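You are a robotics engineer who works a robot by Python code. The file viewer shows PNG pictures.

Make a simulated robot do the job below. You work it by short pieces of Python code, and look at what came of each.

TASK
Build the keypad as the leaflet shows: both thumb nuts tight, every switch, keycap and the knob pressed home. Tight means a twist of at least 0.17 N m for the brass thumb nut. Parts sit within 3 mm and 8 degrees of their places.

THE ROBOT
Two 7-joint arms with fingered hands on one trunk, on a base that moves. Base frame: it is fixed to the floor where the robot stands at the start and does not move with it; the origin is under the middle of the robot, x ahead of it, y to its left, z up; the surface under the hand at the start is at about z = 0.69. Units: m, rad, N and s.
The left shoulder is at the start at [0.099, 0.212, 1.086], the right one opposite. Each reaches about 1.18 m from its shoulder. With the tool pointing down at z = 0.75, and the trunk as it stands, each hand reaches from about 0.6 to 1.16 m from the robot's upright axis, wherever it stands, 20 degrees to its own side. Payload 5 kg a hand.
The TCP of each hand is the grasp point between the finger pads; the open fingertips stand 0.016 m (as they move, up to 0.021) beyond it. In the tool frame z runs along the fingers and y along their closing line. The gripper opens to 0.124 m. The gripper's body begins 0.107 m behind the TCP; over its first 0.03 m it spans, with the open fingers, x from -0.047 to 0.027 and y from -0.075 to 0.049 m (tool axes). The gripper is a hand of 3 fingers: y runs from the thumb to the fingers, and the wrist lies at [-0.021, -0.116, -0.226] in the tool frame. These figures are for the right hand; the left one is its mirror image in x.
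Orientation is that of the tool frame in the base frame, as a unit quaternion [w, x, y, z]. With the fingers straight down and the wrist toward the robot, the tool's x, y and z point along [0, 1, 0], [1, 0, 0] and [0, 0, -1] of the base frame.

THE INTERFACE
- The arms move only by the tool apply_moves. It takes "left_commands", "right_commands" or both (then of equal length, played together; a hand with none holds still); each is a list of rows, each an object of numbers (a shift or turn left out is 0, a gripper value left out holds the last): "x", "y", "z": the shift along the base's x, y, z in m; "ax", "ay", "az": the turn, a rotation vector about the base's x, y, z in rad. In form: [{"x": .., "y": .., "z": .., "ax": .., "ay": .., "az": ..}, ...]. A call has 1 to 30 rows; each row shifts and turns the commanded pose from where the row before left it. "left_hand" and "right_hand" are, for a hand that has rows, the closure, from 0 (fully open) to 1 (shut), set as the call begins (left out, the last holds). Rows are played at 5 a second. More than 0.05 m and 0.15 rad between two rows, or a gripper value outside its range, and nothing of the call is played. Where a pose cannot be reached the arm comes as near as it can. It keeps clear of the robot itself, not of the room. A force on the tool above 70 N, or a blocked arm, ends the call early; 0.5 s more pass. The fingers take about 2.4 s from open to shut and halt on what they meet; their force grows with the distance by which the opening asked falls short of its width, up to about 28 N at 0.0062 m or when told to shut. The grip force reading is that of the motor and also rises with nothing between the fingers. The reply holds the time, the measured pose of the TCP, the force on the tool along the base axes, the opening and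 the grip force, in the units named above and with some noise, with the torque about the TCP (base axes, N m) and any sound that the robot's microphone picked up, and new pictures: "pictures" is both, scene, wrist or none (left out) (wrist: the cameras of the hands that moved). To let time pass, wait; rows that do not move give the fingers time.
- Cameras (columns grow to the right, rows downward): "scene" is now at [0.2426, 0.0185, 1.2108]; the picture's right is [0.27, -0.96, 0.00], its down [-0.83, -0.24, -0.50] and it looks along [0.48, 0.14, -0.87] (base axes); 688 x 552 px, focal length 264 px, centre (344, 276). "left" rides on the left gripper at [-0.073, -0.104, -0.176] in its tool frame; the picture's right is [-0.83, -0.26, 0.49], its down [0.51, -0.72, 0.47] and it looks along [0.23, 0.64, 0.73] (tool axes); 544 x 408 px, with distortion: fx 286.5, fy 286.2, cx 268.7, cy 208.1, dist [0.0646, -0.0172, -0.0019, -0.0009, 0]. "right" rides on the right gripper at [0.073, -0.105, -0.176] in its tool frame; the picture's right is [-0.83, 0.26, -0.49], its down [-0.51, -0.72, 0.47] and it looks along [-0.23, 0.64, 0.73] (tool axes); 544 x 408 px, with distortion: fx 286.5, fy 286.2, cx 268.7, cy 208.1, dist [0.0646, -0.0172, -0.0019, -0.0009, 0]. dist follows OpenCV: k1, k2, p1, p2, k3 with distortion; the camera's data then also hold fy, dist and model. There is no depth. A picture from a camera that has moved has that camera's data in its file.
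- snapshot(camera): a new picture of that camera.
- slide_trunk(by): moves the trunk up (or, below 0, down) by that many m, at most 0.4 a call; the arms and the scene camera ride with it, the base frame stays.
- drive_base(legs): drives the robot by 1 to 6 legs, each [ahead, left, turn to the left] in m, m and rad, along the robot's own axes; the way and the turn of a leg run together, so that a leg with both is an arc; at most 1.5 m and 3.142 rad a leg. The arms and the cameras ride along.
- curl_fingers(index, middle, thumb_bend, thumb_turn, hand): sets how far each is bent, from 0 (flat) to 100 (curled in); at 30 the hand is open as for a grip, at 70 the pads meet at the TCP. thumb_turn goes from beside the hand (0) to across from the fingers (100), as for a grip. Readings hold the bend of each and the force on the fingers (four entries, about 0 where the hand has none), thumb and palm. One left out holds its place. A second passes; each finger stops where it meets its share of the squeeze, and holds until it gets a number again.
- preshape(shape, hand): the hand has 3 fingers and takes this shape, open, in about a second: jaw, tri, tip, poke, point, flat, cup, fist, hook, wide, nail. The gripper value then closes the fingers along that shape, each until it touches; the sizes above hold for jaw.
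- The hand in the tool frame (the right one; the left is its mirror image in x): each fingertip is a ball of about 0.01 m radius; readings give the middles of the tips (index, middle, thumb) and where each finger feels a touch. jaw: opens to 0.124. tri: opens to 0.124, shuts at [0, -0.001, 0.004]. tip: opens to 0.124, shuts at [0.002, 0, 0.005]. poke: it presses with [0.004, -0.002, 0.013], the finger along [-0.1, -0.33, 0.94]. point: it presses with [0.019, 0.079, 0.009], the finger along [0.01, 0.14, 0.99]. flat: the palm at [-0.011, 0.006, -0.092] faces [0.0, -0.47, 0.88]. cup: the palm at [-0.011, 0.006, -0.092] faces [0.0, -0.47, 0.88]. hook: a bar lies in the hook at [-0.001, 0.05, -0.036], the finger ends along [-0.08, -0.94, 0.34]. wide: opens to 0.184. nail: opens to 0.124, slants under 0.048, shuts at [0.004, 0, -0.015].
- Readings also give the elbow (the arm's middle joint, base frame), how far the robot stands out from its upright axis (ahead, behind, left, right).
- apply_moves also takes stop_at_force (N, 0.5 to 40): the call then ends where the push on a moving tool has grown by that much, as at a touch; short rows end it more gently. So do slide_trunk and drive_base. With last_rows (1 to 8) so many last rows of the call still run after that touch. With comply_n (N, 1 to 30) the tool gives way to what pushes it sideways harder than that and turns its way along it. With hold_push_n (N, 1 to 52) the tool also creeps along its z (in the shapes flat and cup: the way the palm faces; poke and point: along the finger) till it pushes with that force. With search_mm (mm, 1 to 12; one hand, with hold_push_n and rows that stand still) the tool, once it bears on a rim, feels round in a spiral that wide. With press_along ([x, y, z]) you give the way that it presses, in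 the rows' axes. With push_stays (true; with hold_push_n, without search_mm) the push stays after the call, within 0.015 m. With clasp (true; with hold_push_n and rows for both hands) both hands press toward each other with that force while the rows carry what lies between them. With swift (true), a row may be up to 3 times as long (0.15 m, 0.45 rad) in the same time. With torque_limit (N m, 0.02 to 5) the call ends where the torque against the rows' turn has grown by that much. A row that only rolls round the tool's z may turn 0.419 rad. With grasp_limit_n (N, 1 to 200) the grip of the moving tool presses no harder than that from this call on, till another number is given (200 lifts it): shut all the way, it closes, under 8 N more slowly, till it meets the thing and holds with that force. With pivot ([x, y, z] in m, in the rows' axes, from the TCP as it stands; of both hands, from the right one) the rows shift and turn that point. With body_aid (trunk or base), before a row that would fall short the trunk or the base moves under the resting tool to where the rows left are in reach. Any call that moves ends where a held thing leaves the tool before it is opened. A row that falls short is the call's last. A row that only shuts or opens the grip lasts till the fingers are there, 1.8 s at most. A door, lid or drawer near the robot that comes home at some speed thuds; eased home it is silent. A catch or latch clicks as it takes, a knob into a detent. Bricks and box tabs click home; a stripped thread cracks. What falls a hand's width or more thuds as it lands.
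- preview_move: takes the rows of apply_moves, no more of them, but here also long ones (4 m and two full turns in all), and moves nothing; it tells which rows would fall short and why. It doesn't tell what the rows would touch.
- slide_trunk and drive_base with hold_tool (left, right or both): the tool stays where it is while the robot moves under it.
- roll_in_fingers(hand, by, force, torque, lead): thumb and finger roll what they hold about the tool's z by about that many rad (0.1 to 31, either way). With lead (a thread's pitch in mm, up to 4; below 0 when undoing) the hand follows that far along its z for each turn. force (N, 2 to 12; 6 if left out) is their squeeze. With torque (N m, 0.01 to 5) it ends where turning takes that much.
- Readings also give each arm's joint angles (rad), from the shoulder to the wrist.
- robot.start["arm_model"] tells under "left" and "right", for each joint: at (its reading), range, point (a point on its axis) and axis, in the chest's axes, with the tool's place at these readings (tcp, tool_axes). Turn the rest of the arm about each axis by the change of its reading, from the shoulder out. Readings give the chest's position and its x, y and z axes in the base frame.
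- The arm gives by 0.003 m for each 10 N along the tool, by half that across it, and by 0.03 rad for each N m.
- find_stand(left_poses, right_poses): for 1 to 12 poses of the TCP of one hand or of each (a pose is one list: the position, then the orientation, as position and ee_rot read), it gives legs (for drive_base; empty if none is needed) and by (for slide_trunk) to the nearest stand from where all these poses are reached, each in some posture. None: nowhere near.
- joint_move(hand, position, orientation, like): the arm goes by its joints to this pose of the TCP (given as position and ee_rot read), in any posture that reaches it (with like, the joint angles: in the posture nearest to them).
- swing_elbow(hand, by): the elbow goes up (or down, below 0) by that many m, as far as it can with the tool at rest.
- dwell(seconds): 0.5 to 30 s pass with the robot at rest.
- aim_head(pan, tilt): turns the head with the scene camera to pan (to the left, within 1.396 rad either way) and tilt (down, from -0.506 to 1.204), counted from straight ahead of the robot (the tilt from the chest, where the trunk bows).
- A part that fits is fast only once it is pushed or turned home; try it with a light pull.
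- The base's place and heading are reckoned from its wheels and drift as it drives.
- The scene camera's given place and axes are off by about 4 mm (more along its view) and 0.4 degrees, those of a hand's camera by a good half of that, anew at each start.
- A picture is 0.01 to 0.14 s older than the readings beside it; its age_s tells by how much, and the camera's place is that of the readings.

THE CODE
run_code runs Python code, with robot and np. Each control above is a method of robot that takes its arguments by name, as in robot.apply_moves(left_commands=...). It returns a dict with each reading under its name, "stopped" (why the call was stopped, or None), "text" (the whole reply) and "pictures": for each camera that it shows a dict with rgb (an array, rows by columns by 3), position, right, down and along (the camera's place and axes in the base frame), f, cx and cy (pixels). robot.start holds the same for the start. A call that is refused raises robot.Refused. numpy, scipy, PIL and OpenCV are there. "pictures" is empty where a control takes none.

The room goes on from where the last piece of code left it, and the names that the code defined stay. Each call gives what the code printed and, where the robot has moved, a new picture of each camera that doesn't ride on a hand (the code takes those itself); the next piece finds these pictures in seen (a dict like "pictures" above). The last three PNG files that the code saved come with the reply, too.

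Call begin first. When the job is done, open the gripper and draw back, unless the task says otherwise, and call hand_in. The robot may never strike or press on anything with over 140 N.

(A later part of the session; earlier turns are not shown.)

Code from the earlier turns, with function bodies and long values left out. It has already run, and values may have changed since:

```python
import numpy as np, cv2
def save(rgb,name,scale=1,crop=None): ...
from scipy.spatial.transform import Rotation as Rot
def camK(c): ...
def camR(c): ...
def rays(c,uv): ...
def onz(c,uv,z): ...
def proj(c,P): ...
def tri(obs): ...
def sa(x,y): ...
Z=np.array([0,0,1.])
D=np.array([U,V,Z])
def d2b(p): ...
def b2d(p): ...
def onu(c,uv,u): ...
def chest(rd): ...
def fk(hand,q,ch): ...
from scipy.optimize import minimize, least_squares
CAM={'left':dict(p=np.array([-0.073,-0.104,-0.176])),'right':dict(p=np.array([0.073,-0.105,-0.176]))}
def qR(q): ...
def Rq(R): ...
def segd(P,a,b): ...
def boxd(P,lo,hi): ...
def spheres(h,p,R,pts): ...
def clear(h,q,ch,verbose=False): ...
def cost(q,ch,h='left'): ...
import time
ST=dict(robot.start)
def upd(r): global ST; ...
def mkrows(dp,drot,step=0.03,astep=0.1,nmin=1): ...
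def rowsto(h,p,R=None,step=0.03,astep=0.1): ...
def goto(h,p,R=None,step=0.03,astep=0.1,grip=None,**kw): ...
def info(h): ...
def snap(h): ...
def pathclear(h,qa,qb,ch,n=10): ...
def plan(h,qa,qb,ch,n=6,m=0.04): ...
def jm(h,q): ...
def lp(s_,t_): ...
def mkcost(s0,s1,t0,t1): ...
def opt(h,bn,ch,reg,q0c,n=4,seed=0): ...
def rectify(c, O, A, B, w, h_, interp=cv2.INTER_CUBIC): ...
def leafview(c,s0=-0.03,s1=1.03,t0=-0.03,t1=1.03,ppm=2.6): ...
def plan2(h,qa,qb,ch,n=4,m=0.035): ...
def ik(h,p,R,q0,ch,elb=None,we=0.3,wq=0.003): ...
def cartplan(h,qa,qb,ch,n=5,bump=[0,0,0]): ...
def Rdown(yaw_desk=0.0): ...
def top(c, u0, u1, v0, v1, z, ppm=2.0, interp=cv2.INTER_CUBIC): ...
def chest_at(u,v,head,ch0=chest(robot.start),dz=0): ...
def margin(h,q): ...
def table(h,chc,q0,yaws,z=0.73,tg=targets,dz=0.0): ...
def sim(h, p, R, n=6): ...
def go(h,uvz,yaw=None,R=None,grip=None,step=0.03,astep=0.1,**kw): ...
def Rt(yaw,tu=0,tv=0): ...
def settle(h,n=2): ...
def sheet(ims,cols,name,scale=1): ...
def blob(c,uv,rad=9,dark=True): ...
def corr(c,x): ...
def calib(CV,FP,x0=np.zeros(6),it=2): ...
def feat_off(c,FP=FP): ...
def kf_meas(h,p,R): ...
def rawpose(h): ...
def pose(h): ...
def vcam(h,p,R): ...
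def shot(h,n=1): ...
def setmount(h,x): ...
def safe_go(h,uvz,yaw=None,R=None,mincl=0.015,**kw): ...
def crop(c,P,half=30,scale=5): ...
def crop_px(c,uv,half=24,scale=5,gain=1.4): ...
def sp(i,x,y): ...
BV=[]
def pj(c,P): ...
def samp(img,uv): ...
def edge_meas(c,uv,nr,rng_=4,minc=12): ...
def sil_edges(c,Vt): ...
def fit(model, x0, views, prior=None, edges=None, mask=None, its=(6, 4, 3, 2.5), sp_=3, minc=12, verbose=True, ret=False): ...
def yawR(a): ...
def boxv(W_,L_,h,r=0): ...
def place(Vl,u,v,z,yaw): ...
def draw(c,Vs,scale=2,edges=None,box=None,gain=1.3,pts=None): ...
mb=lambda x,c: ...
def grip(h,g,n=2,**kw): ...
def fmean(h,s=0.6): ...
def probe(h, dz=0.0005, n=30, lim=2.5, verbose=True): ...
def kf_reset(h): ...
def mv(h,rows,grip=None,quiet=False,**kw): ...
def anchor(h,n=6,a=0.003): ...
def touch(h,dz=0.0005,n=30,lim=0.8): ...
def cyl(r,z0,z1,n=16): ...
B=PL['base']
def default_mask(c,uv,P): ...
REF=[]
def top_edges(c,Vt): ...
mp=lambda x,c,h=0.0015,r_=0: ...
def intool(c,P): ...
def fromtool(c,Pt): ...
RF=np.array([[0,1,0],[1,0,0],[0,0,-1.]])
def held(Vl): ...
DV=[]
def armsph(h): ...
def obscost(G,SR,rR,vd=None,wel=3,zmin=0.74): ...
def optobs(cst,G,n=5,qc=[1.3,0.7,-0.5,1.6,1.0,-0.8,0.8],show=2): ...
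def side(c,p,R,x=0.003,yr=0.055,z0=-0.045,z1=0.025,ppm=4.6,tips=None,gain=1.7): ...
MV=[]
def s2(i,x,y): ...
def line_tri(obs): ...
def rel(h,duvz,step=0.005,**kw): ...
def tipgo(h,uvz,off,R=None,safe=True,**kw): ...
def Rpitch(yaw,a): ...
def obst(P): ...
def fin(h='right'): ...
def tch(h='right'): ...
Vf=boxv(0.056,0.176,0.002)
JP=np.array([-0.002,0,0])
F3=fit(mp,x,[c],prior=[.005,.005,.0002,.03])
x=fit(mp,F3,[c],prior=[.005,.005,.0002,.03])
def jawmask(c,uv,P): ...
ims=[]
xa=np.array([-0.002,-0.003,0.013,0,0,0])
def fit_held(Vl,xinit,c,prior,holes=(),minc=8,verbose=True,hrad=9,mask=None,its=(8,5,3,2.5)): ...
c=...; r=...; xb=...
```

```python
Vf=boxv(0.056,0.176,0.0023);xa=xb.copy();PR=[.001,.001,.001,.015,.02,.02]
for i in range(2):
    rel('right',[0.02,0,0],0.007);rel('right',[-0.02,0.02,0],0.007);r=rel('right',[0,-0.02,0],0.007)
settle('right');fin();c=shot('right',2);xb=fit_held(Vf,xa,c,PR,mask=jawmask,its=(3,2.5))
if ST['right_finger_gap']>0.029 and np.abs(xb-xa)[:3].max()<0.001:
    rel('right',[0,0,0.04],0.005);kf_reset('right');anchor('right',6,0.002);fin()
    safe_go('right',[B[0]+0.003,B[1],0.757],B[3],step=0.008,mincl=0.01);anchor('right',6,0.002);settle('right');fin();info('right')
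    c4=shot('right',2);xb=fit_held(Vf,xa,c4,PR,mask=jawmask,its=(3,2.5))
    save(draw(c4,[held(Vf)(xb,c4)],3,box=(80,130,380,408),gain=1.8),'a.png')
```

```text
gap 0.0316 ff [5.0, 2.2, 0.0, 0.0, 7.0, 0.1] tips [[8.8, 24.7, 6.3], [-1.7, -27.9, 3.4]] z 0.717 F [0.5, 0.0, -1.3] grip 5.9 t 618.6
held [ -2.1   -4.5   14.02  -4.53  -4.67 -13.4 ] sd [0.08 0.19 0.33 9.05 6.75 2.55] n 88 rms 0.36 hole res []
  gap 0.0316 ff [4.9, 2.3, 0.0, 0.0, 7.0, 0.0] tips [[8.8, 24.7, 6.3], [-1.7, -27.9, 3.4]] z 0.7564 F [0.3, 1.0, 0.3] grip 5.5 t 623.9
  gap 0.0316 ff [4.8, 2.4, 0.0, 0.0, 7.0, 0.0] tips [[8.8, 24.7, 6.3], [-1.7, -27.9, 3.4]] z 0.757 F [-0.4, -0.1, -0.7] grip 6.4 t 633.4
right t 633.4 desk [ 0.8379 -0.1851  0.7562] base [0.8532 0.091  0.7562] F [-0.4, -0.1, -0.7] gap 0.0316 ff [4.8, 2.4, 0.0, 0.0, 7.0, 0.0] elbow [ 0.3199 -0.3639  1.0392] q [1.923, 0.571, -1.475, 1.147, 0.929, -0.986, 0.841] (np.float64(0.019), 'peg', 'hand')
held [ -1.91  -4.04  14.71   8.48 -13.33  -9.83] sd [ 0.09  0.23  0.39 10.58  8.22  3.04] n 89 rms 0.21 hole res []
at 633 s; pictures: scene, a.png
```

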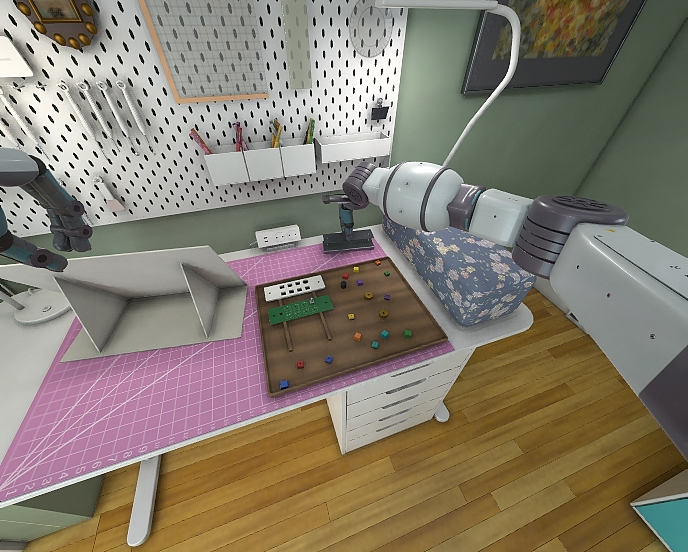

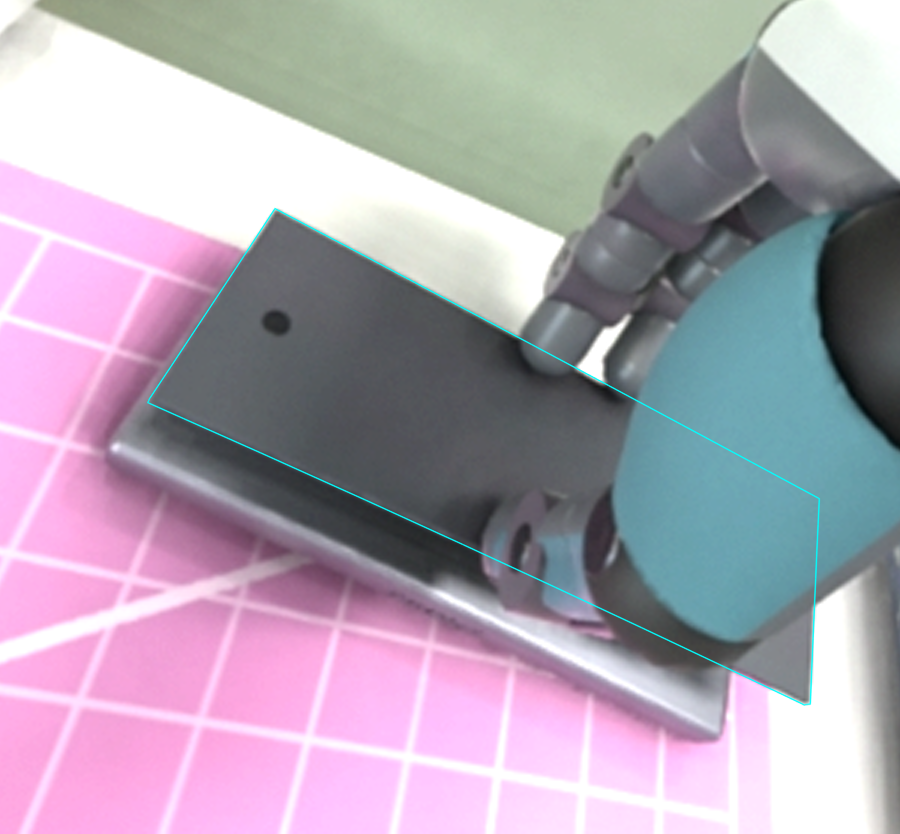

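```python
G=place(boxv(0.062,0.182,0.03),B[0],B[1],0.74,B[3]);SR,rR=armsph('right');SR=np.vstack([SR,SR-[0,0,0.035]]);rR=np.r_[rR,rR]
res=optobs(obscost(G,SR,rR,wel=2,zmin=0.735),G,n=8,qc=[1.2,0.4,-0.7,1.6,0.9,-0.5,0.6],show=5)
```

```text
3.58 [ 1.44  0.25 -1.14  1.54  0.43 -0.46 -1.46] (np.float64(0.04), 'stand', 'fore')
  tcp [ 0.706  -0.1863  0.7937] cam [ 0.5829 -0.008   0.777 ] elbow [0.3242 0.3715 0.831 ] wrist [ 0.5296 -0.0192  0.8691] z [ 0.9388 -0.3424 -0.0361] y [-0.3259 -0.8499 -0.414 ] [[509.0, 388.0], [338.0, 263.0], [315.0, 238.0], [500.0, 367.0]]
3.82 [ 1.44  0.4  -1.22  1.63  0.17 -0.24 -1.47] (np.float64(0.029), 'stand', 'fore')
  tcp [ 0.691  -0.1371  0.8271] cam [0.5997 0.0542 0.7794] elbow [0.3151 0.4417 0.8426] wrist [0.5166 0.047  0.8466] z [ 0.8538 -0.4447  0.2706] y [-0.2412 -0.7986 -0.5514] [[517.0, 249.0], [355.0, 204.0], [324.0, 189.0], [484.0, 228.0]]
3.82 [ 1.38  0.42 -1.14  1.63 -0.58 -0.86  1.03] (np.float64(0.03), 'stand', 'fore')
  tcp [0.7615 0.0108 0.7758] cam [ 0.5455 -0.0136  0.7763] elbow [0.2963 0.4542 0.8263] wrist [0.5219 0.073  0.8347] z [ 0.8086  0.0445 -0.5867] y [ 0.5377 -0.4605  0.7062] [[356.0, 198.0], [464.0, 56.0], [502.0, 19.0], [365.0, 197.0]]
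4.08 [ 1.36  0.36 -1.04  1.65  0.03 -0.51 -0.25] (np.float64(0.03), 'stand', 'fore')
  tcp [ 0.7222 -0.0852  0.7913] cam [0.5277 0.0104 0.7754] elbow [0.2963 0.4272 0.815 ] wrist [0.5246 0.052  0.874 ] z [ 0.8956 -0.0915 -0.4355] y [ 0.0436 -0.9559  0.2904] [[318.0, 315.0], [310.0, 186.0], [313.0, 160.0], [324.0, 306.0]]
5.25 [ 2.23  0.51 -1.85  1.51  0.32 -0.42  0.67] (np.float64(0.029), 'cups', 'fing')
  tcp [0.8376 0.0108 0.9261] cam [0.6322 0.0746 0.9567] elbow [0.4038 0.4826 1.1529] wrist [0.6477 0.1277 1.0484] z [ 0.7535 -0.0171 -0.6573] y [ 0.2823 -0.8944  0.3468] [[436.0, 214.0], [436.0, 83.0], [479.0, 42.0], [487.0, 195.0]]
at 633 s; pictures: none, as the robot has not moved
```

```python
def lowclear(h):
    q=np.array(ST[h+'_joint angles']);p,R,pts=fk(h,q,chest(ST));S,r,n=spheres(h,p,R,pts);Sd=b2d(S)
    d=boxd(Sd,[0.34,-0.62,0],[1,1.2,0.725])-r;i=d.argmin();return round(float(d[i]),3),n[i]
def armdist():
    A,ra=armsph('left');B_,rb=armsph('right');return round(float((np.linalg.norm(A[:,None]-B_[None],axis=2)-ra[:,None]-rb[None]).min()),3)
def creep(h,uvz,R,seg=0.05,mincl=0.018,minlow=0.008,verbose=False):
    p0,R0_=pose(h);p1=d2b(uvz);dr=Rot.from_matrix(R@R0_.T).as_rotvec();n=int(np.ceil(max(np.linalg.norm(p1-p0)/seg,np.linalg.norm(dr)/0.25,1)))
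    for i in range(1,n+1):
        p=p0+(p1-p0)*i/n;Ri=Rot.from_rotvec(dr*i/n).as_matrix()@R0_
        pv=robot.preview_move(**{h+'_commands':rowsto(h,p,Ri)})['text']
        if not pv.startswith('every'): raise RuntimeError(pv[:300])
        r=goto(h,p,Ri);cl=clear(h,np.array(ST[h+'_joint angles']),chest(ST),True);lc=lowclear(h);ad=armdist()
        if verbose or i==n: print(i,b2d(p),cl,lc,ad,b2d(ST[h+'_elbow']))
        if r['stopped'] or cl[0]<mincl or lc[0]<minlow or ad<0.015: raise RuntimeError(f"tight {r['stopped']} {cl} {lc} {ad}")
po,Ro,_=fk('left',res[2][1],chest(ST));OBS1=(b2d(po)+[0,-0.005,0.015],Ro)
print(sim('left',d2b([0.55,0.05,0.98]),Ro,6))
creep('left',[0.52,0.08,1.0],Rot.from_rotvec(0.5*Rot.from_matrix(Ro@pose('left')[1].T).as_rotvec()).as_matrix()@pose('left')[1])
creep('left',[0.62,0.0,0.88],Ro,verbose=True)
creep('left',OBS1[0],Ro,seg=0.03,verbose=True)
fin('right');settle('left');cL=shot('left',3);save(cL['rgb'],'a.png',2)
```

```text
((np.float64(0.046), 'stand', 'tip'), np.float64(0.0), np.float64(0.15))
6 [0.52 0.08 1.  ] (np.float64(0.088), 'stand', 'tip') (0.161, 'upper') 0.219 [0.3371 0.5357 0.9522]
1 [0.5451 0.0599 0.9699] (np.float64(0.089), 'stand', 'hand') (0.141, 'upper') 0.186 [0.3298 0.5304 0.9311]
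2 [0.57   0.04   0.9399] (np.float64(0.108), 'stand', 'hand') (0.123, 'upper') 0.152 [0.3267 0.5256 0.9132]
3 [0.595 0.02  0.91 ] (np.float64(0.101), 'stand', 'hand') (0.106, 'upper') 0.12 [0.3189 0.5122 0.8947]
4 [0.62 0.   0.88] (np.float64(0.116), 'stand', 'hand') (0.09, 'upper') 0.091 [0.3167 0.5004 0.877 ]
1 [0.6434 0.0009 0.8651] (np.float64(0.093), 'stand', 'fore') (0.089, 'upper') 0.073 [0.3171 0.4936 0.8771]
2 [0.667  0.0019 0.8503] (np.float64(0.071), 'stand', 'fore') (0.085, 'upper') 0.059 [0.3173 0.4897 0.8731]
3 [0.6906 0.0029 0.8354] (np.float64(0.067), 'stand', 'fore') (0.081, 'fore') 0.05 [0.3194 0.4871 0.8722]
4 [0.7142 0.0039 0.8205] (np.float64(0.063), 'stand', 'fore') (0.067, 'cam') 0.048 [0.3168 0.4826 0.8729]
5 [0.7378 0.0048 0.8057] (np.float64(0.047), 'stand', 'fore') (0.052, 'cam') 0.046 [0.3248 0.475  0.8693]
6 [0.7615 0.0058 0.7908] (np.float64(0.027), 'stand', 'fore') (0.038, 'cam') 0.046 [0.3247 0.4632 0.8721]
  gap 0.0316 ff [4.8, 2.3, 0.0, 0.0, 7.0, 0.1] tips [[8.8, 24.7, 6.3], [-1.7, -27.9, 3.4]] z 0.7563 F [0.2, -0.1, -0.2] grip 5.3 t 646.9
at 648 s; pictures: scene, a.png
```

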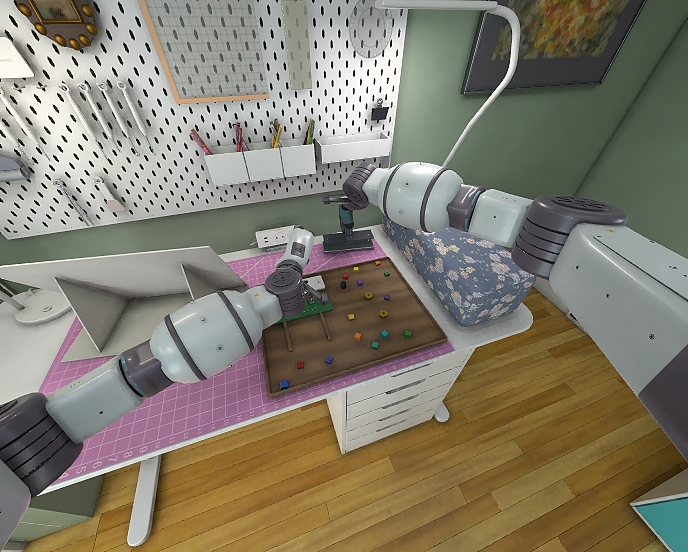

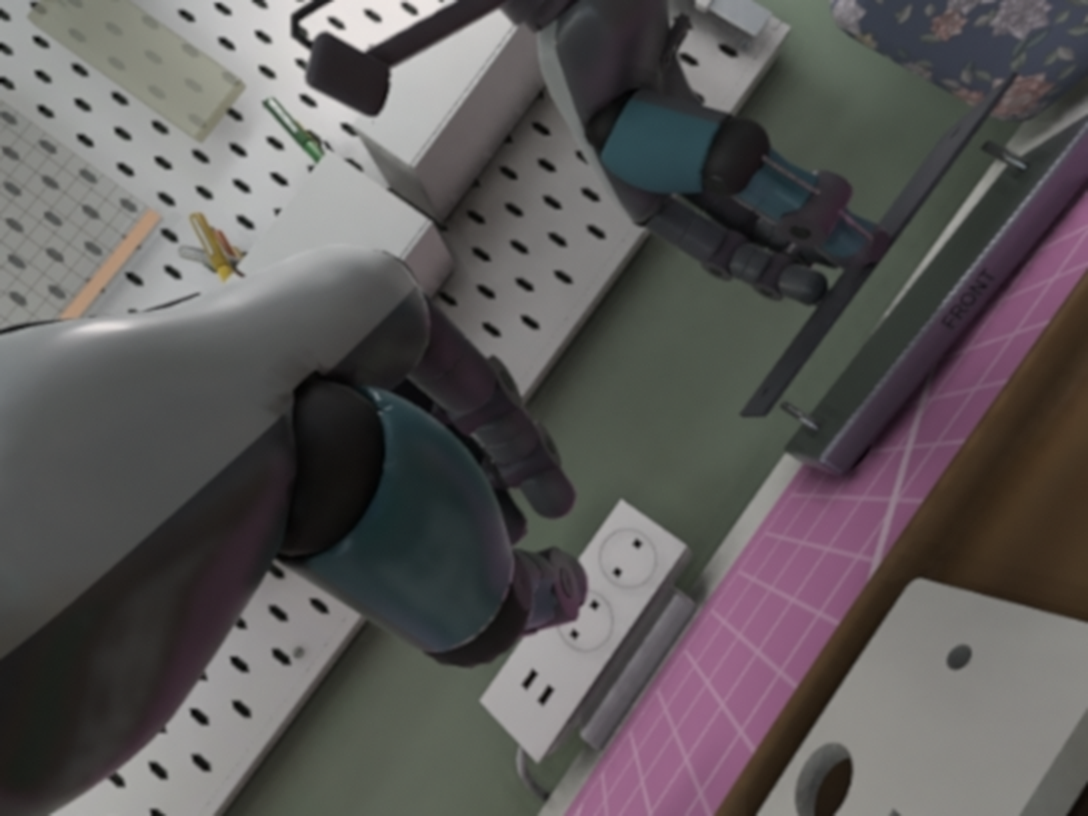

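```python
def lookcam(c,target,f=1400,w=1000,h_=420):
    a=np.array(target)-c['position'];a/=np.linalg.norm(a);r_=np.cross(a,Z);r_/=np.linalg.norm(r_);d=np.cross(a,r_)
    v=dict(position=np.array(c['position']),right=r_,down=d,along=a,f=f,cx=w/2,cy=h_/2)
    O=c['position']+a-r_*(w/2+.5)/f-d*(h_/2+.5)/f
    v['rgb']=rectify(c,O,r_*w/f,d*h_/f,w,h_);return v
def alledges(c,Vt):
    n=len(Vt)//2;return [(i,(i+1)%n) for i in range(n)]+sil_edges(c,Vt)
def studs(B,h=0.019): return [place(cyl(0.0025,0,h)+[0,0.074*s_,0],*B[:4]) for s_ in (1,-1)]
B=np.array([0.8345,-0.1863,0.7090,-0.1727])
vL=lookcam(cL,d2b([B[0],B[1],0.728]),1700,1060,420)
Vw=held(Vf)(xb,c4)
a=draw(vL,[],1,gain=2.0);b=draw(vL,[Vw,place(boxv(0.062,0.182,0.011),*B)]+studs(B),1,gain=2.0,edges=alledges)
sheet([a,b],1,'a.png')
```

```text
at 648 s; pictures: a.png
```

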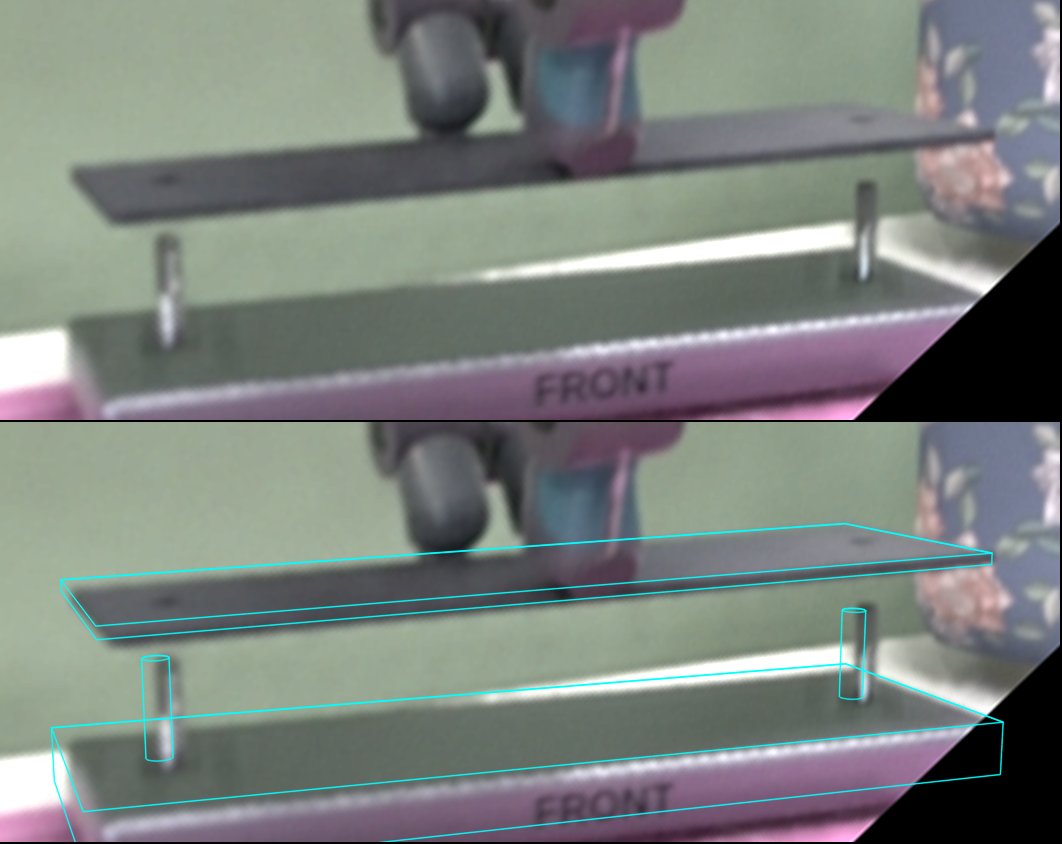

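```python
def v2c(v,c,uv): return pj(c,v['position']+rays(v,uv))
meas=v2c(vL,cL,[(169,345),(167,236),(864,279),(867,183)])
def f(x):
    c=corr(cL,x[:6]);P=place(np.array([[0,0.074,0],[0,0.074,x[6]],[0,-0.074,0],[0,-0.074,x[6]]]),*B)
    return np.r_[(pj(c,P)-meas).ravel()/0.3,x[:3]/0.008,x[3:6]/0.002]
o=least_squares(f,np.r_[np.zeros(6),0.02]);XL=o.x[:6];print(o.x,o.fun.round(1));HST=o.x[6]
cLc=corr(cL,XL)
def fit2(Vl,xinit,cR,cLc,prior,maskR=jawmask,maskL=None,holes=None):
    mh=lambda x,c:held(Vl)(x,cR)
    def mask(c,uv,P):
        if c['hand']=='right': return maskR(c,uv,P)
        Pt=intool(cR,P);return (np.abs(Pt[:,0]+0.003)>0.03)&(uv[:,0]>295)
    return fit(mh,xinit,[cR,cLc],prior=prior,mask=mask,its=(4,3,2.5),minc=8,sp_=2)
xs=fit2(Vf,xb,c4,cLc,[.002,.002,.002,.03,.03,.03])
def holepos(xs,c,zoff=-0.001): return b2d(held(np.array([[0,0.074,zoff],[0,-0.074,zoff]]))(xs,c))
SP=b2d(place(np.array([[0,0.074,HST],[0,-0.074,HST]]),*B))
print('hole - stud top (mm)',(holepos(xs,c4)-SP)*1000,'mono',(holepos(xb,c4)-SP)*1000)
vL=lookcam(cLc,d2b([B[0],B[1],0.728]),1700,1060,420)
def studs(B,h=HST): return [place(cyl(0.002,0,h)+[0,0.074*s_,0],*B[:4]) for s_ in (1,-1)]
hp=d2b(holepos(xs,c4,0))
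b=draw(vL,[held(Vf)(xs,c4),place(boxv(0.062,0.182,0.011),*B)]+studs(B),1,gain=2.0,edges=alledges,pts=hp)
sheet([b,draw(c4,[held(Vf)(xs,c4),place(boxv(0.062,0.182,0.011),*B)],3,box=(80,180,400,408),gain=1.8,pts=hp,edges=alledges)],1,'a.png')
```

```text
[ 0.0001 -0.0056  0.0061 -0.0002 -0.0003  0.0016  0.0208] [ 0.7 -0.9 -0.9  0.4 -0.1 -0.   0.3  0.4  0.  -0.7  0.8 -0.1 -0.2  0.8]
fit n 280 med|e| 0.10 inl 0.97 [-0.0019 -0.0042  0.0142  0.0098 -0.017  -0.0089]
hole - stud top (mm) [[-2.038   0.1468  9.5141]
 [-0.2868 -0.1112 12.7842]] mono [[-1.9263  0.0961  9.286 ]
 [-0.0381 -0.1952 12.019 ]]
at 648 s; pictures: a.png
```

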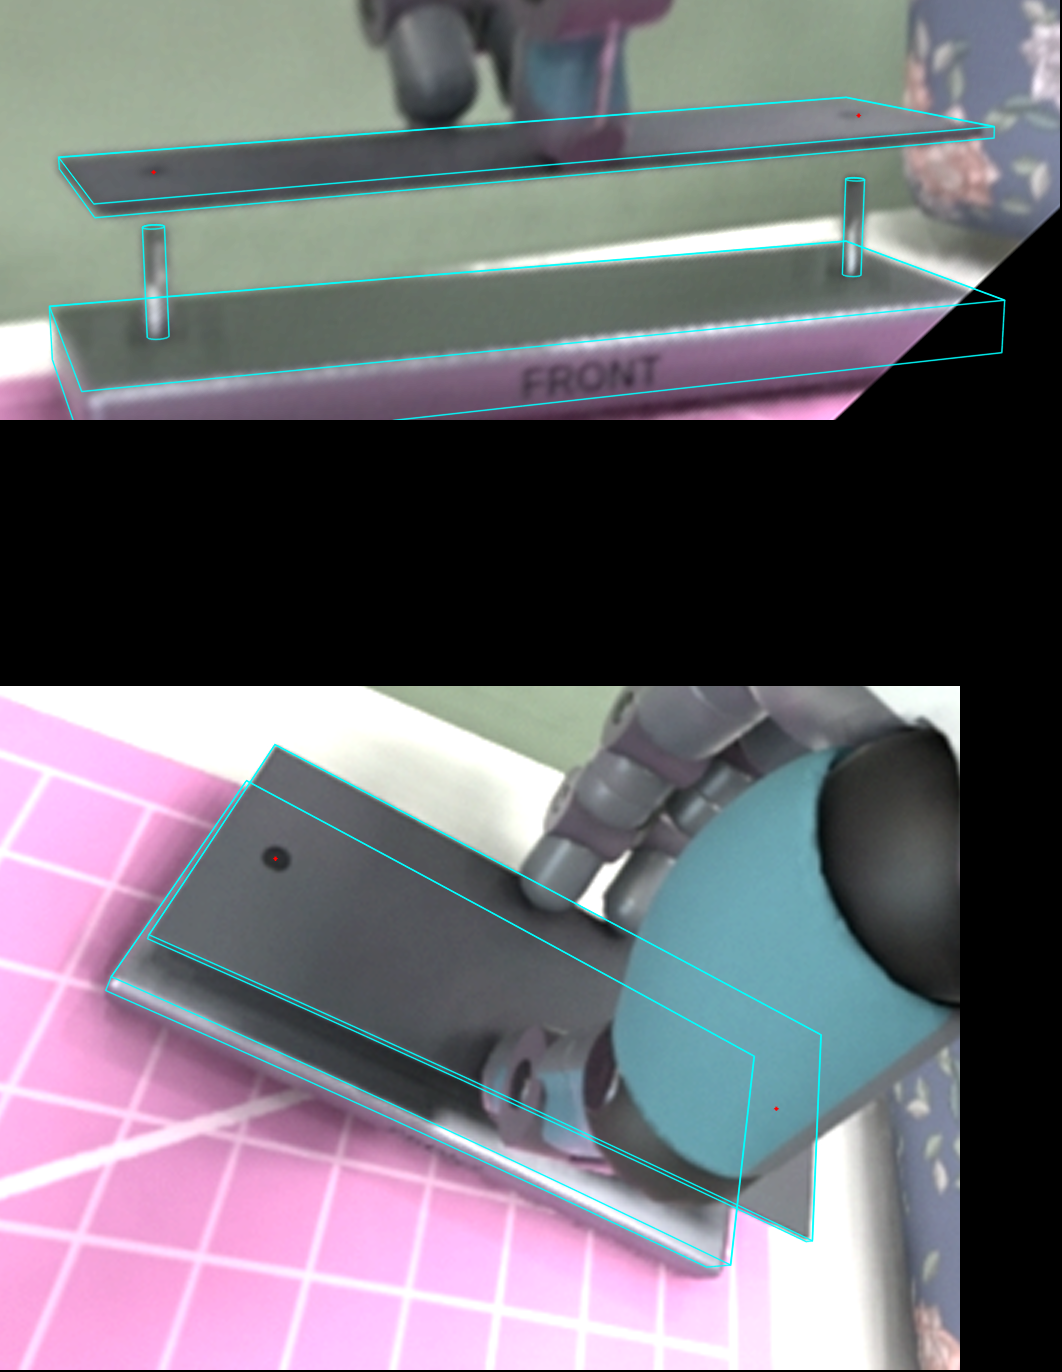

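```python
def ridge_meas(c,uv,nr,rg=4,pink=True,mina=7):
    img=np.asarray(c['rgb']).astype(np.float32);ts=np.arange(-rg-3,rg+3.01,0.25);tg=np.c_[-nr[:,1],nr[:,0]]
    pr=sum(samp(img,uv[:,None]+ts[None,:,None]*nr[:,None]+s_*tg[:,None]) for s_ in (-1,0,1))/3
    g=pr[:,:,1];k=10;rr=g[:,k:-k]-np.maximum(g[:,:-2*k],g[:,2*k:])*0.5-np.minimum(g[:,:-2*k],g[:,2*k:])*0.5;tc=ts[k:-k]
    off=np.zeros(len(uv));ok=np.zeros(len(uv),bool)
    for i in range(len(uv)):
        j=(rr[i]*np.exp(-0.5*(tc/rg)**2)).argmax()
        if not(2<=j<len(tc)-2) or rr[i,j]<mina: continue
        a,b=pr[i,j],pr[i,j+2*k]
        if pink and not(a[0]>a[1]*1.25 and b[0]>b[1]*1.25 and a[2]>a[1]*1.12 and b[2]>b[1]*1.12 and abs(a[1]-b[1])<0.6*rr[i,j]+3 and a[0]>70): continue
        lo=max(j-5,0);hi=min(j+6,len(tc));w=np.clip(rr[i,lo:hi]-0.6*rr[i,j],0,None);off[i]=(w*tc[lo:hi]).sum()/w.sum();ok[i]=True
    return off,ok
def gridpts():
    A=[];T=[]
    for i in range(0,7):
        for j in range(-12,9):
            for t in (0.3,0.5,0.7):
                A.append((-i,j+t));T.append((0,1))
                if i<6: A.append((-i-t,j));T.append((1,0))
    return np.array(A,float),np.array(T,float)
GA,GT=gridpts()
def g2b(A,g): return d2b(np.c_[A*g[3],np.zeros(len(A))]@yawR(g[2]).T+[g[0],g[1],g[4]])
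def grid_obs(c,g,rg):
    P=g2b(GA,g);Pd=b2d(P);q=(P-c['position'])@camR(c);ok=(q[:,2]>0.05)&(np.abs(q[:,0]/q[:,2])<1.1)&(np.abs(q[:,1]/q[:,2])<0.85)&(Pd[:,0]>0.728)&(Pd[:,1]>-0.28)&(Pd[:,1]<0.15)
    idx=np.where(ok)[0];uv=pj(c,P[idx]);d=pj(c,g2b(GA[idx]+GT[idx]*0.02,g))-uv;d/=np.linalg.norm(d,axis=1,keepdims=True);nr=np.c_[d[:,1],-d[:,0]]
    k=(uv[:,0]>6)&(uv[:,0]<537)&(uv[:,1]>6)&(uv[:,1]<401);idx,uv,nr=idx[k],uv[k],nr[k]
    off,ok=ridge_meas(c,uv,nr,rg);return idx[ok],nr[ok],uv[ok]+nr[ok]*off[ok,None]
GV=BV+DV+MV+REF+[c4]
g=np.array([0.8715,0.0,-0.002,0.0254,0.694]);g[1]=0.16-430/3000
def gridfit(views,g,mount=True,fixg=False,sp=0.0005,sr=0.002,its=(5,3,2)):
    n=len(views);x=np.r_[g,np.zeros(6),np.zeros(6*n)];g0=g.copy()
    def cam(x,i): return corr(views[i],x[5:11]+x[11+6*i:17+6*i])
    for rg in its:
        ob=[grid_obs(cam(x,i),x[:5],rg) for i in range(n)]
        def f(x):
            e=[((pj(cam(x,i),g2b(GA[o[0]],x[:5]))-o[2])*o[1]).sum(1)/0.3 if len(o[0]) else np.zeros(0) for i,o in enumerate(ob)]
            pr=x[11:].reshape(-1,6)/([sr]*3+[sp]*3)
            return np.r_[np.concatenate(e),(x[:5]-g0)/(np.array([.01,.01,.01,.0003,.001])*(1e-4 if fixg else 1)),x[5:11]/(np.array([.003]*3+[.001]*3)*(1 if mount else 1e-4)),pr.ravel()]
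        o=least_squares(f,x,loss='soft_l1',x_scale=np.r_[[.001,.001,.001,.0001,.001],np.ones(6+6*n)*.001]);x=o.x
    m=sum(len(o_[0]) for o_ in ob);print('n',[len(o_[0]) for o_ in ob],'med',np.median(np.abs(o.fun[:m]))*0.3,'grid',x[:5]*1000,'mount',x[5:11]*1000)
    return x[:5],x[5:11],x[11:].reshape(-1,6),[cam(x,i) for i in range(n)]
t0=time.time();g,xm,xv,GVc=gridfit(GV,g);print((xv*1000).round(1),time.time()-t0)
```

```text
n [300, 114, 104, 239, 89, 181, 44, 101, 170, 326, 323, 337, 266, 144, 138, 137] med 0.11611114978001705 grid [869.4539  18.2899   5.6323  25.3561 693.5115] mount [ -1.8902  -2.6515 -10.1517   0.3811  -0.3034  -0.1855]
[[ 1.9 -0.6  0.  -0.2 -0.3 -0.3]
 [ 1.1 -0.2 -1.7  0.6  0.4 -0.4]
 [-0.1 -0.6 -2.8  0.1  0.3  0.2]
 [-0.4  2.8  0.8 -1.3  0.5  0.1]
 [-1.5  1.7  1.1 -0.   0.1  0.3]
 [-2.1  1.8 -0.8 -0.8  0.2  0.3]
 [-0.4 -0.4 -3.1  0.2  0.   0.4]
 [-0.9 -0.5  1.9 -0.  -0.2  0.1]
 [-0.7 -0.3  1.7  0.1 -0.2 -0.1]
 [ 0.9 -2.9 -0.5  1.2 -0.3 -0.2]
 [ 2.2 -4.3 -1.5  0.7 -0.5 -0.3]
 [ 5.4 -3.8  0.8  0.   0.   0.1]
 [ 0.1 -5.  -0.7  0.8 -0.4 -0.8]
 [-1.2  2.9  2.5 -0.6  0.1  0. ]
 [-1.1  2.6  2.3 -0.6  0.2  0.1]
 [-0.3  1.4 -4.7 -0.  -0.   0.1]] 24.492531776428223
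at 648 s; pictures: none, as the robot has not moved
```

```python
GRID=g.copy();setmount('right',xm);print(CAM['right'])
ims=[];sel={1:[0,1,2,3,4,5,6,7,8,9,13,14],-1:[1,2,3,6,7,8]}
for s_ in (1,-1):
    for i in sel[s_]:
        c=GVc[i];Vt=place(cyl(0.002,0,0.0208)+[0,0.074*s_,0],*B);uv=pj(c,Vt.mean(0))[0].round()
        im=draw(c,[Vt],6,box=(uv[0]-14,uv[1]-14,uv[0]+14,uv[1]+14),gain=1.4);ims.append(im)
sheet(ims,6,'a.png')
def bevbox(W_,L_,h,b):
    a=boxv(W_-2*b,L_-2*b,0,0.002)[:12];m=boxv(W_,L_,h,0.003);m[:12,2]=-b;return np.vstack([a,m])
mbb=lambda x,c:place(bevbox(x[4],x[5],0.011,0.001),*x[:4])
def topmask(c,uv,P): return default_mask(c,uv,P)&(P[:,2]>0.7065)
vs=GVc[:9]+GVc[13:15]
xB=fit(mbb,[*B,0.062,0.182],vs,prior=[.01,.01,.003,.05,.0001,.003],mask=topmask,its=(4,3,2.5))
for c in vs: fit(mbb,xB,[c],prior=[.01,.01,.00001,.05,.00001,.00001],mask=topmask,its=(3,2.5))
```

```text
{'p': array([ 0.0734, -0.1023, -0.1757]), 'R': array([[-0.8294, -0.5059, -0.2369],
       [ 0.2595, -0.7245,  0.6385],
       [-0.4946,  0.4681,  0.7322]])}
fit n 692 med|e| 0.12 inl 0.91 [ 0.8334 -0.1864  0.7081 -0.1711  0.062   0.1805]
fit n 37 med|e| 0.07 inl 1.00 [ 0.8335 -0.1865  0.7081 -0.1684  0.062   0.1805]
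fit n 85 med|e| 0.08 inl 0.93 [ 0.8333 -0.1865  0.7081 -0.1709  0.062   0.1805]
fit n 107 med|e| 0.13 inl 0.95 [ 0.8334 -0.1864  0.7081 -0.1716  0.062   0.1805]
fit n 73 med|e| 0.11 inl 0.88 [ 0.8334 -0.1863  0.7081 -0.1686  0.062   0.1805]
fit n 77 med|e| 0.12 inl 0.73 [ 0.8332 -0.1863  0.7081 -0.1713  0.062   0.1805]
fit n 42 med|e| 0.10 inl 0.86 [ 0.8334 -0.1863  0.7081 -0.1716  0.062   0.1805]
fit n 82 med|e| 0.11 inl 0.91 [ 0.8335 -0.1865  0.7081 -0.1713  0.062   0.1805]
fit n 60 med|e| 0.05 inl 0.98 [ 0.8335 -0.1864  0.7081 -0.1707  0.062   0.1805]
fit n 52 med|e| 0.05 inl 0.98 [ 0.8337 -0.1864  0.7081 -0.17    0.062   0.1805]
fit n 41 med|e| 0.07 inl 0.85 [ 0.8333 -0.1863  0.7081 -0.1741  0.062   0.1805]
fit n 39 med|e| 0.09 inl 0.87 [ 0.8334 -0.1863  0.7081 -0.173   0.062   0.1805]
at 648 s; pictures: a.png
```

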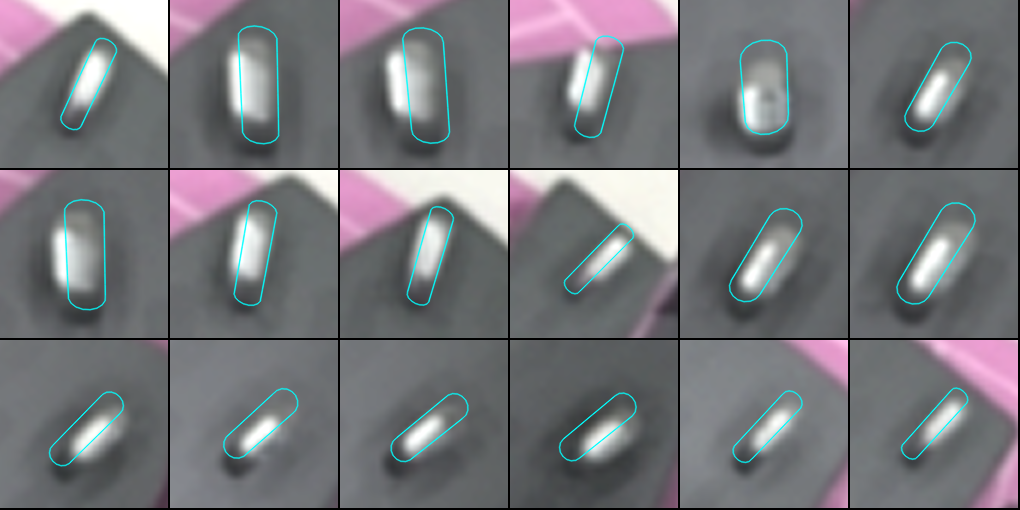

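```python
B=xB[:4].copy();ims=[]
for s_ in (1,-1):
    for i in sel[s_]:
        c=GVc[i];Vt=place(cyl(0.002,0,0.0205)+[0,0.074*s_,0],*B);uv=pj(c,Vt.mean(0))[0].round()
        im=draw(c,[Vt],6,box=(uv[0]-14,uv[1]-14,uv[0]+14,uv[1]+14),gain=1.4);ims.append(im)
sheet(ims,6,'a.png')
x=np.r_[XL,0.0205]
for rg in (4,3,2):
    ob=grid_obs(corr(cL,x[:6]),GRID,rg)
    def f(x):
        c=corr(cL,x[:6]);P=place(np.array([[0,0.074,0],[0,0.074,x[6]],[0,-0.074,0],[0,-0.074,x[6]]]),*B)
        return np.r_[(pj(c,P)-meas).ravel()/0.3,x[:3]/0.008,x[3:6]/0.002,((pj(c,g2b(GA[ob[0]],GRID))-ob[2])*ob[1]).sum(1)/0.5]
    o=least_squares(f,x,loss='soft_l1');x=o.x
print(len(ob[0]),x*1000,(o.fun[:8]*0.3).round(2),np.median(np.abs(o.fun[14:]))*0.5)
XL=x[:6];HST=x[6];cLc=corr(cL,XL)
def regrid(c,its=(4,2.5),verbose=True):
    x=np.zeros(6)
    for rg in its:
        ob=grid_obs(corr(c,x),GRID,rg)
        if len(ob[0])<15: print('few grid points');return c
        o=least_squares(lambda x:np.r_[((pj(corr(c,x),g2b(GA[ob[0]],GRID))-ob[2])*ob[1]).sum(1)/0.3,x[:3]/0.003,x[3:]/0.0008],x,loss='soft_l1',x_scale=0.001);x=o.x
    return retool(corr(c,x),c if verbose else None,len(ob[0]))
def retool(c,c0=None,n=0):
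    h=c['hand'];R=camR(c)@CAM[h]['R'].T;p=c['position']-R@CAM[h]['p'];c['tool']=(p,R)
    if c0 is not None: print('  regrid n',n,'tool shift',(b2d(p-c0['tool'][0])*1000).round(2),'rot',(b2d(Rot.from_matrix(R@c0['tool'][1].T).as_rotvec())*1000).round(1))
    return c
c4=regrid(shot('right',2))
xs=fit2(Vf,xb,c4,cLc,[.002,.002,.002,.03,.03,.03])
SP=b2d(place(np.array([[0,0.074,HST],[0,-0.074,HST]]),*B))
print('hole - stud top (mm)',(holepos(xs,c4)-SP)*1000)
vL=lookcam(cLc,d2b([B[0],B[1],0.728]),1700,1060,420);hp=d2b(holepos(xs,c4,0))
save(draw(vL,[held(Vf)(xs,c4),place(boxv(0.062,0.1805,0.011),*B)]+studs(B,HST),1,gain=2.0,edges=alledges,pts=hp),'b.png')
```

```text
203 [-1.5469 -6.0907  9.2501 -0.2711 -1.7359 -0.6725 21.1972] [ 0.69  0.57 -0.09  0.84 -0.28  1.09 -0.45  1.1 ] 0.11468004873200363
  regrid n 135 tool shift [ 0.02 -0.52 -0.1 ] rot [-4.   1.5  2.6]
fit n 280 med|e| 0.14 inl 0.97 [-0.0023 -0.0042  0.0145  0.0105 -0.0088 -0.022 ]
hole - stud top (mm) [[-2.0334 -0.6443 10.0147]
 [ 1.7897 -1.2292 12.6833]]
at 648 s; pictures: a.png, b.png
```

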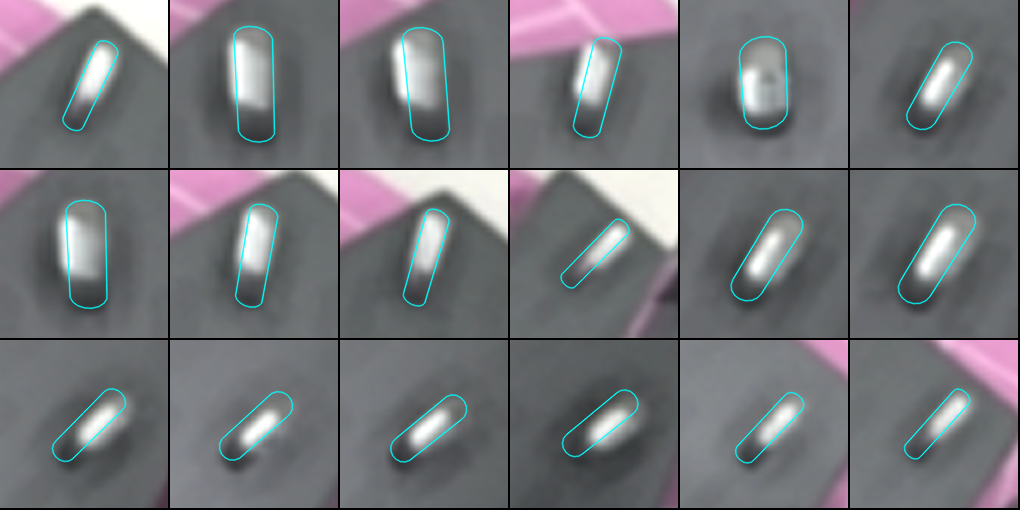

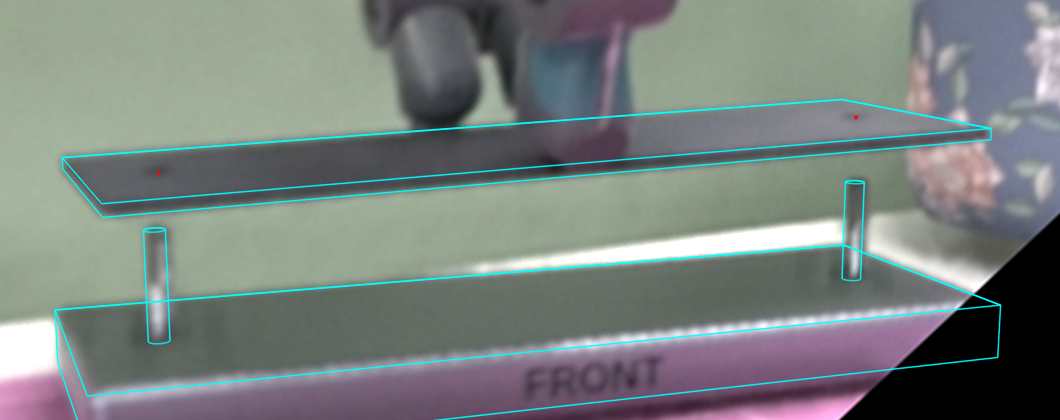

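```python
def partpose(xs,c):
    p,R=c['tool'];return p+R@xs[:3],R@Rot.from_rotvec(xs[3:6]).as_matrix()@RF   # columns: part axes in the base frame
def servo(h,xs,c,uvz,yaw,tilt=(0,0),step=0.002,extra=1):
    pc,Rc=partpose(xs,c);Rt_=D.T@yawR(yaw)@Rot.from_rotvec([tilt[0],tilt[1],0]).as_matrix()
    dR=Rt_@Rc.T;p,R=c['tool'];pn=d2b(uvz)-dR@(pc-p);dr=Rot.from_matrix(dR).as_rotvec()
    print('  servo',(b2d(pn-p)*1000).round(2),(b2d(dr)*1000).round(1))
    return mv(h,mkrows(pn-p,dr,step,0.02)+[dict(x=0)]*extra)
def look2(Vl,xs,name='a.png',prior=[.001,.001,.001,.02,.02,.02],maskR=jawmask,zoff=-0.001):
    cR=regrid(shot('right',2));cl=shot('left',2)
    for k in ('position','right','down','along'): cl[k]=cLc[k]
    xs=fit2(Vl,xs,cR,cl,prior,maskR);hp=d2b(holepos(xs,cR,0))
    print('  hole - stud top (mm)',((holepos(xs,cR,zoff)-SP)*1000).round(2).tolist())
    vL=lookcam(cl,d2b([B[0],B[1],0.724]),1700,1060,330)
    a=draw(vL,[],1,gain=2.0,pts=hp);b=draw(cR,[held(Vl)(xs,cR)],3,box=(80,180,400,408),gain=1.6)
    z=draw(cR,studs(B,HST)[:1],8,box=tuple(np.r_[pj(cR,hp[0])[0].round()-14,pj(cR,hp[0])[0].round()+14]),gain=1.6);b[-z.shape[0]:,:z.shape[1]]=z
    sheet2([a,b],name);return xs,cR,cl
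def sheet2(ims,name):
    w=max(i.shape[1] for i in ims);save(np.vstack([np.pad(i,((0,2),(0,w-i.shape[1]),(0,0))) for i in ims]),name)
servo('right',xs,c4,[B[0],B[1]-0.0003,B[2]+HST+0.0023+0.003],B[3],(-0.006,0),extra=2);fin()
xs,cR,cl=look2(Vf,xs)
```

```text
servo [-0.05  0.36 -6.97] [ 10.  -13.8 -26. ]
  gap 0.0316 ff [4.8, 2.2, 0.0, 0.1, 7.0, 0.0] tips [[8.8, 24.7, 6.3], [-1.7, -27.9, 3.4]] z 0.7489 F [-0.8, -0.6, -0.6] grip 6.2 t 649.3
  regrid n 133 tool shift [ 0.11 -0.29 -0.47] rot [-1.8  1.   5.7]
fit n 268 med|e| 0.13 inl 0.98 [-0.0025 -0.0042  0.0146  0.0118 -0.0078 -0.0223]
  hole - stud top (mm) [[-0.2, -0.15, 3.63], [0.33, -0.24, 4.04]]
at 649 s; pictures: scene, a.png
```

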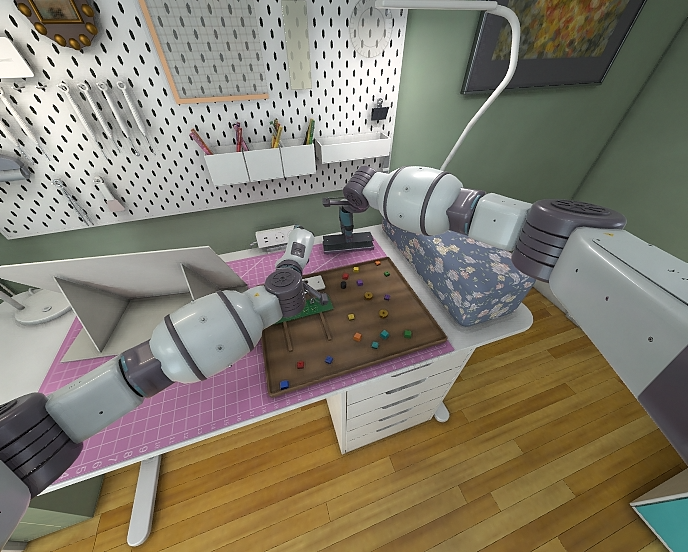

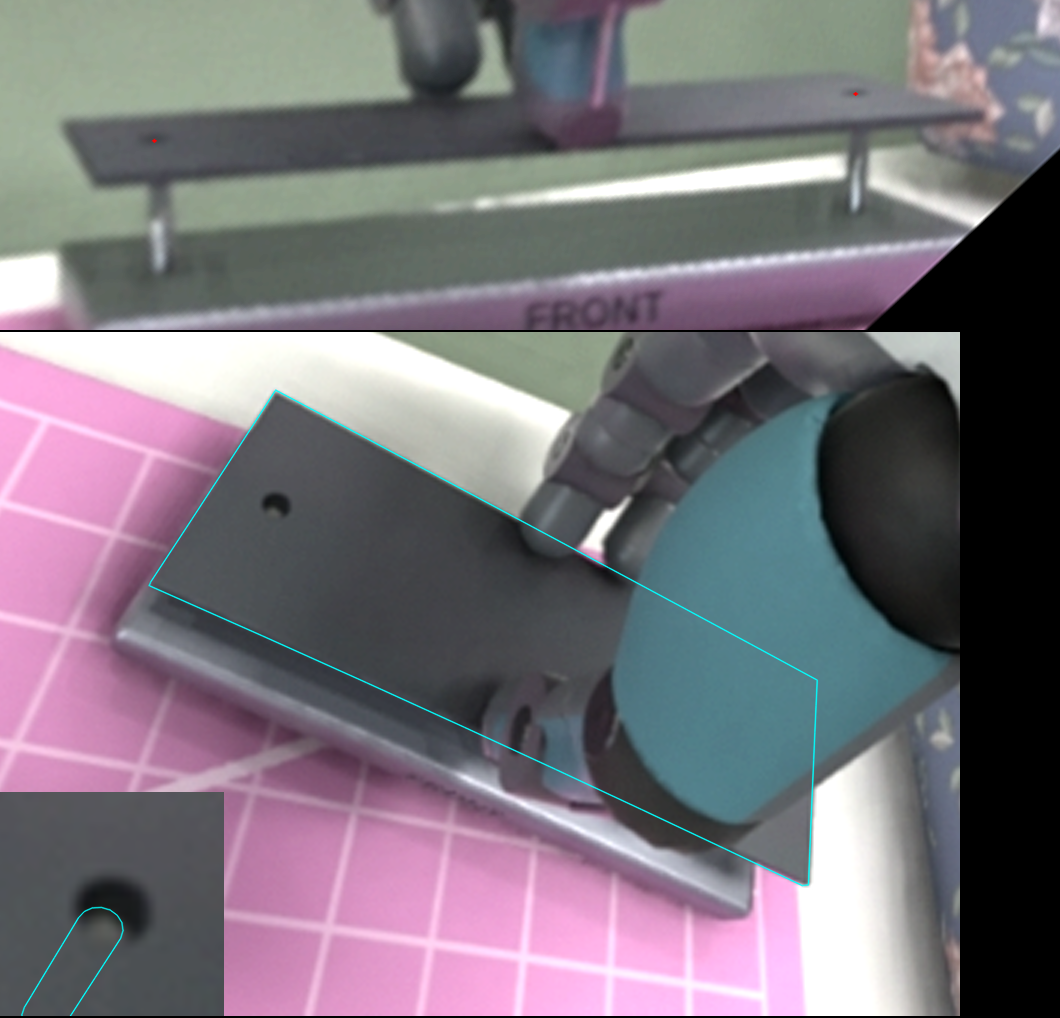

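```python
rel('right',[0,-0.0003,0]);f0=np.array(ST['right_finger forces'])
def descend(h,n,dz=0.001,thr=1.0,f0=None):
    f0=np.array(ST[h+'_finger forces']) if f0 is None else f0;out=[]
    for i in range(n):
        r=mv(h,[dict(z=-dz),dict(z=0)]);ff=np.array(ST[h+'_finger forces']);out.append((ff[[0,1,4]].tolist(),ST[h+'_wrist_force'][2]))
        if r['stopped'] or np.abs(ff-f0).max()>thr or ST[h+'_wrist_force'][2]>2.5: print('change at step',i);break
    print(out)
descend('right',7);fin()
xs,cR,cl=look2(Vf,xs)
```

```text
change at step 6
[([4.8, 2.2, 7.0], 0.5), ([4.8, 2.4, 7.0], -0.1), ([4.5, 2.5, 7.0], 0.9), ([4.7, 2.5, 6.8], 0.6), ([4.5, 2.6, 6.8], 0.1), ([4.3, 3.1, 6.9], 1.2), ([3.9, 3.7, 6.8], 1.0)]
  gap 0.0316 ff [3.9, 3.7, 0.0, 0.1, 6.8, 0.0] tips [[9.5, 22.8, 6.3], [-1.7, -27.9, 3.4]] z 0.7423 F [0.1, -0.3, 1.0] grip 6.1 t 653.4
  regrid n 131 tool shift [-0.12 -0.41 -0.06] rot [-3.2  1.5  4.6]
fit n 250 med|e| 0.23 inl 0.86 [-0.0017 -0.0044  0.0152  0.0329 -0.0442 -0.0362]
  hole - stud top (mm) [[-1.45, 0.37, -6.11], [1.23, 0.05, -0.12]]
at 653 s; pictures: scene, a.png
```

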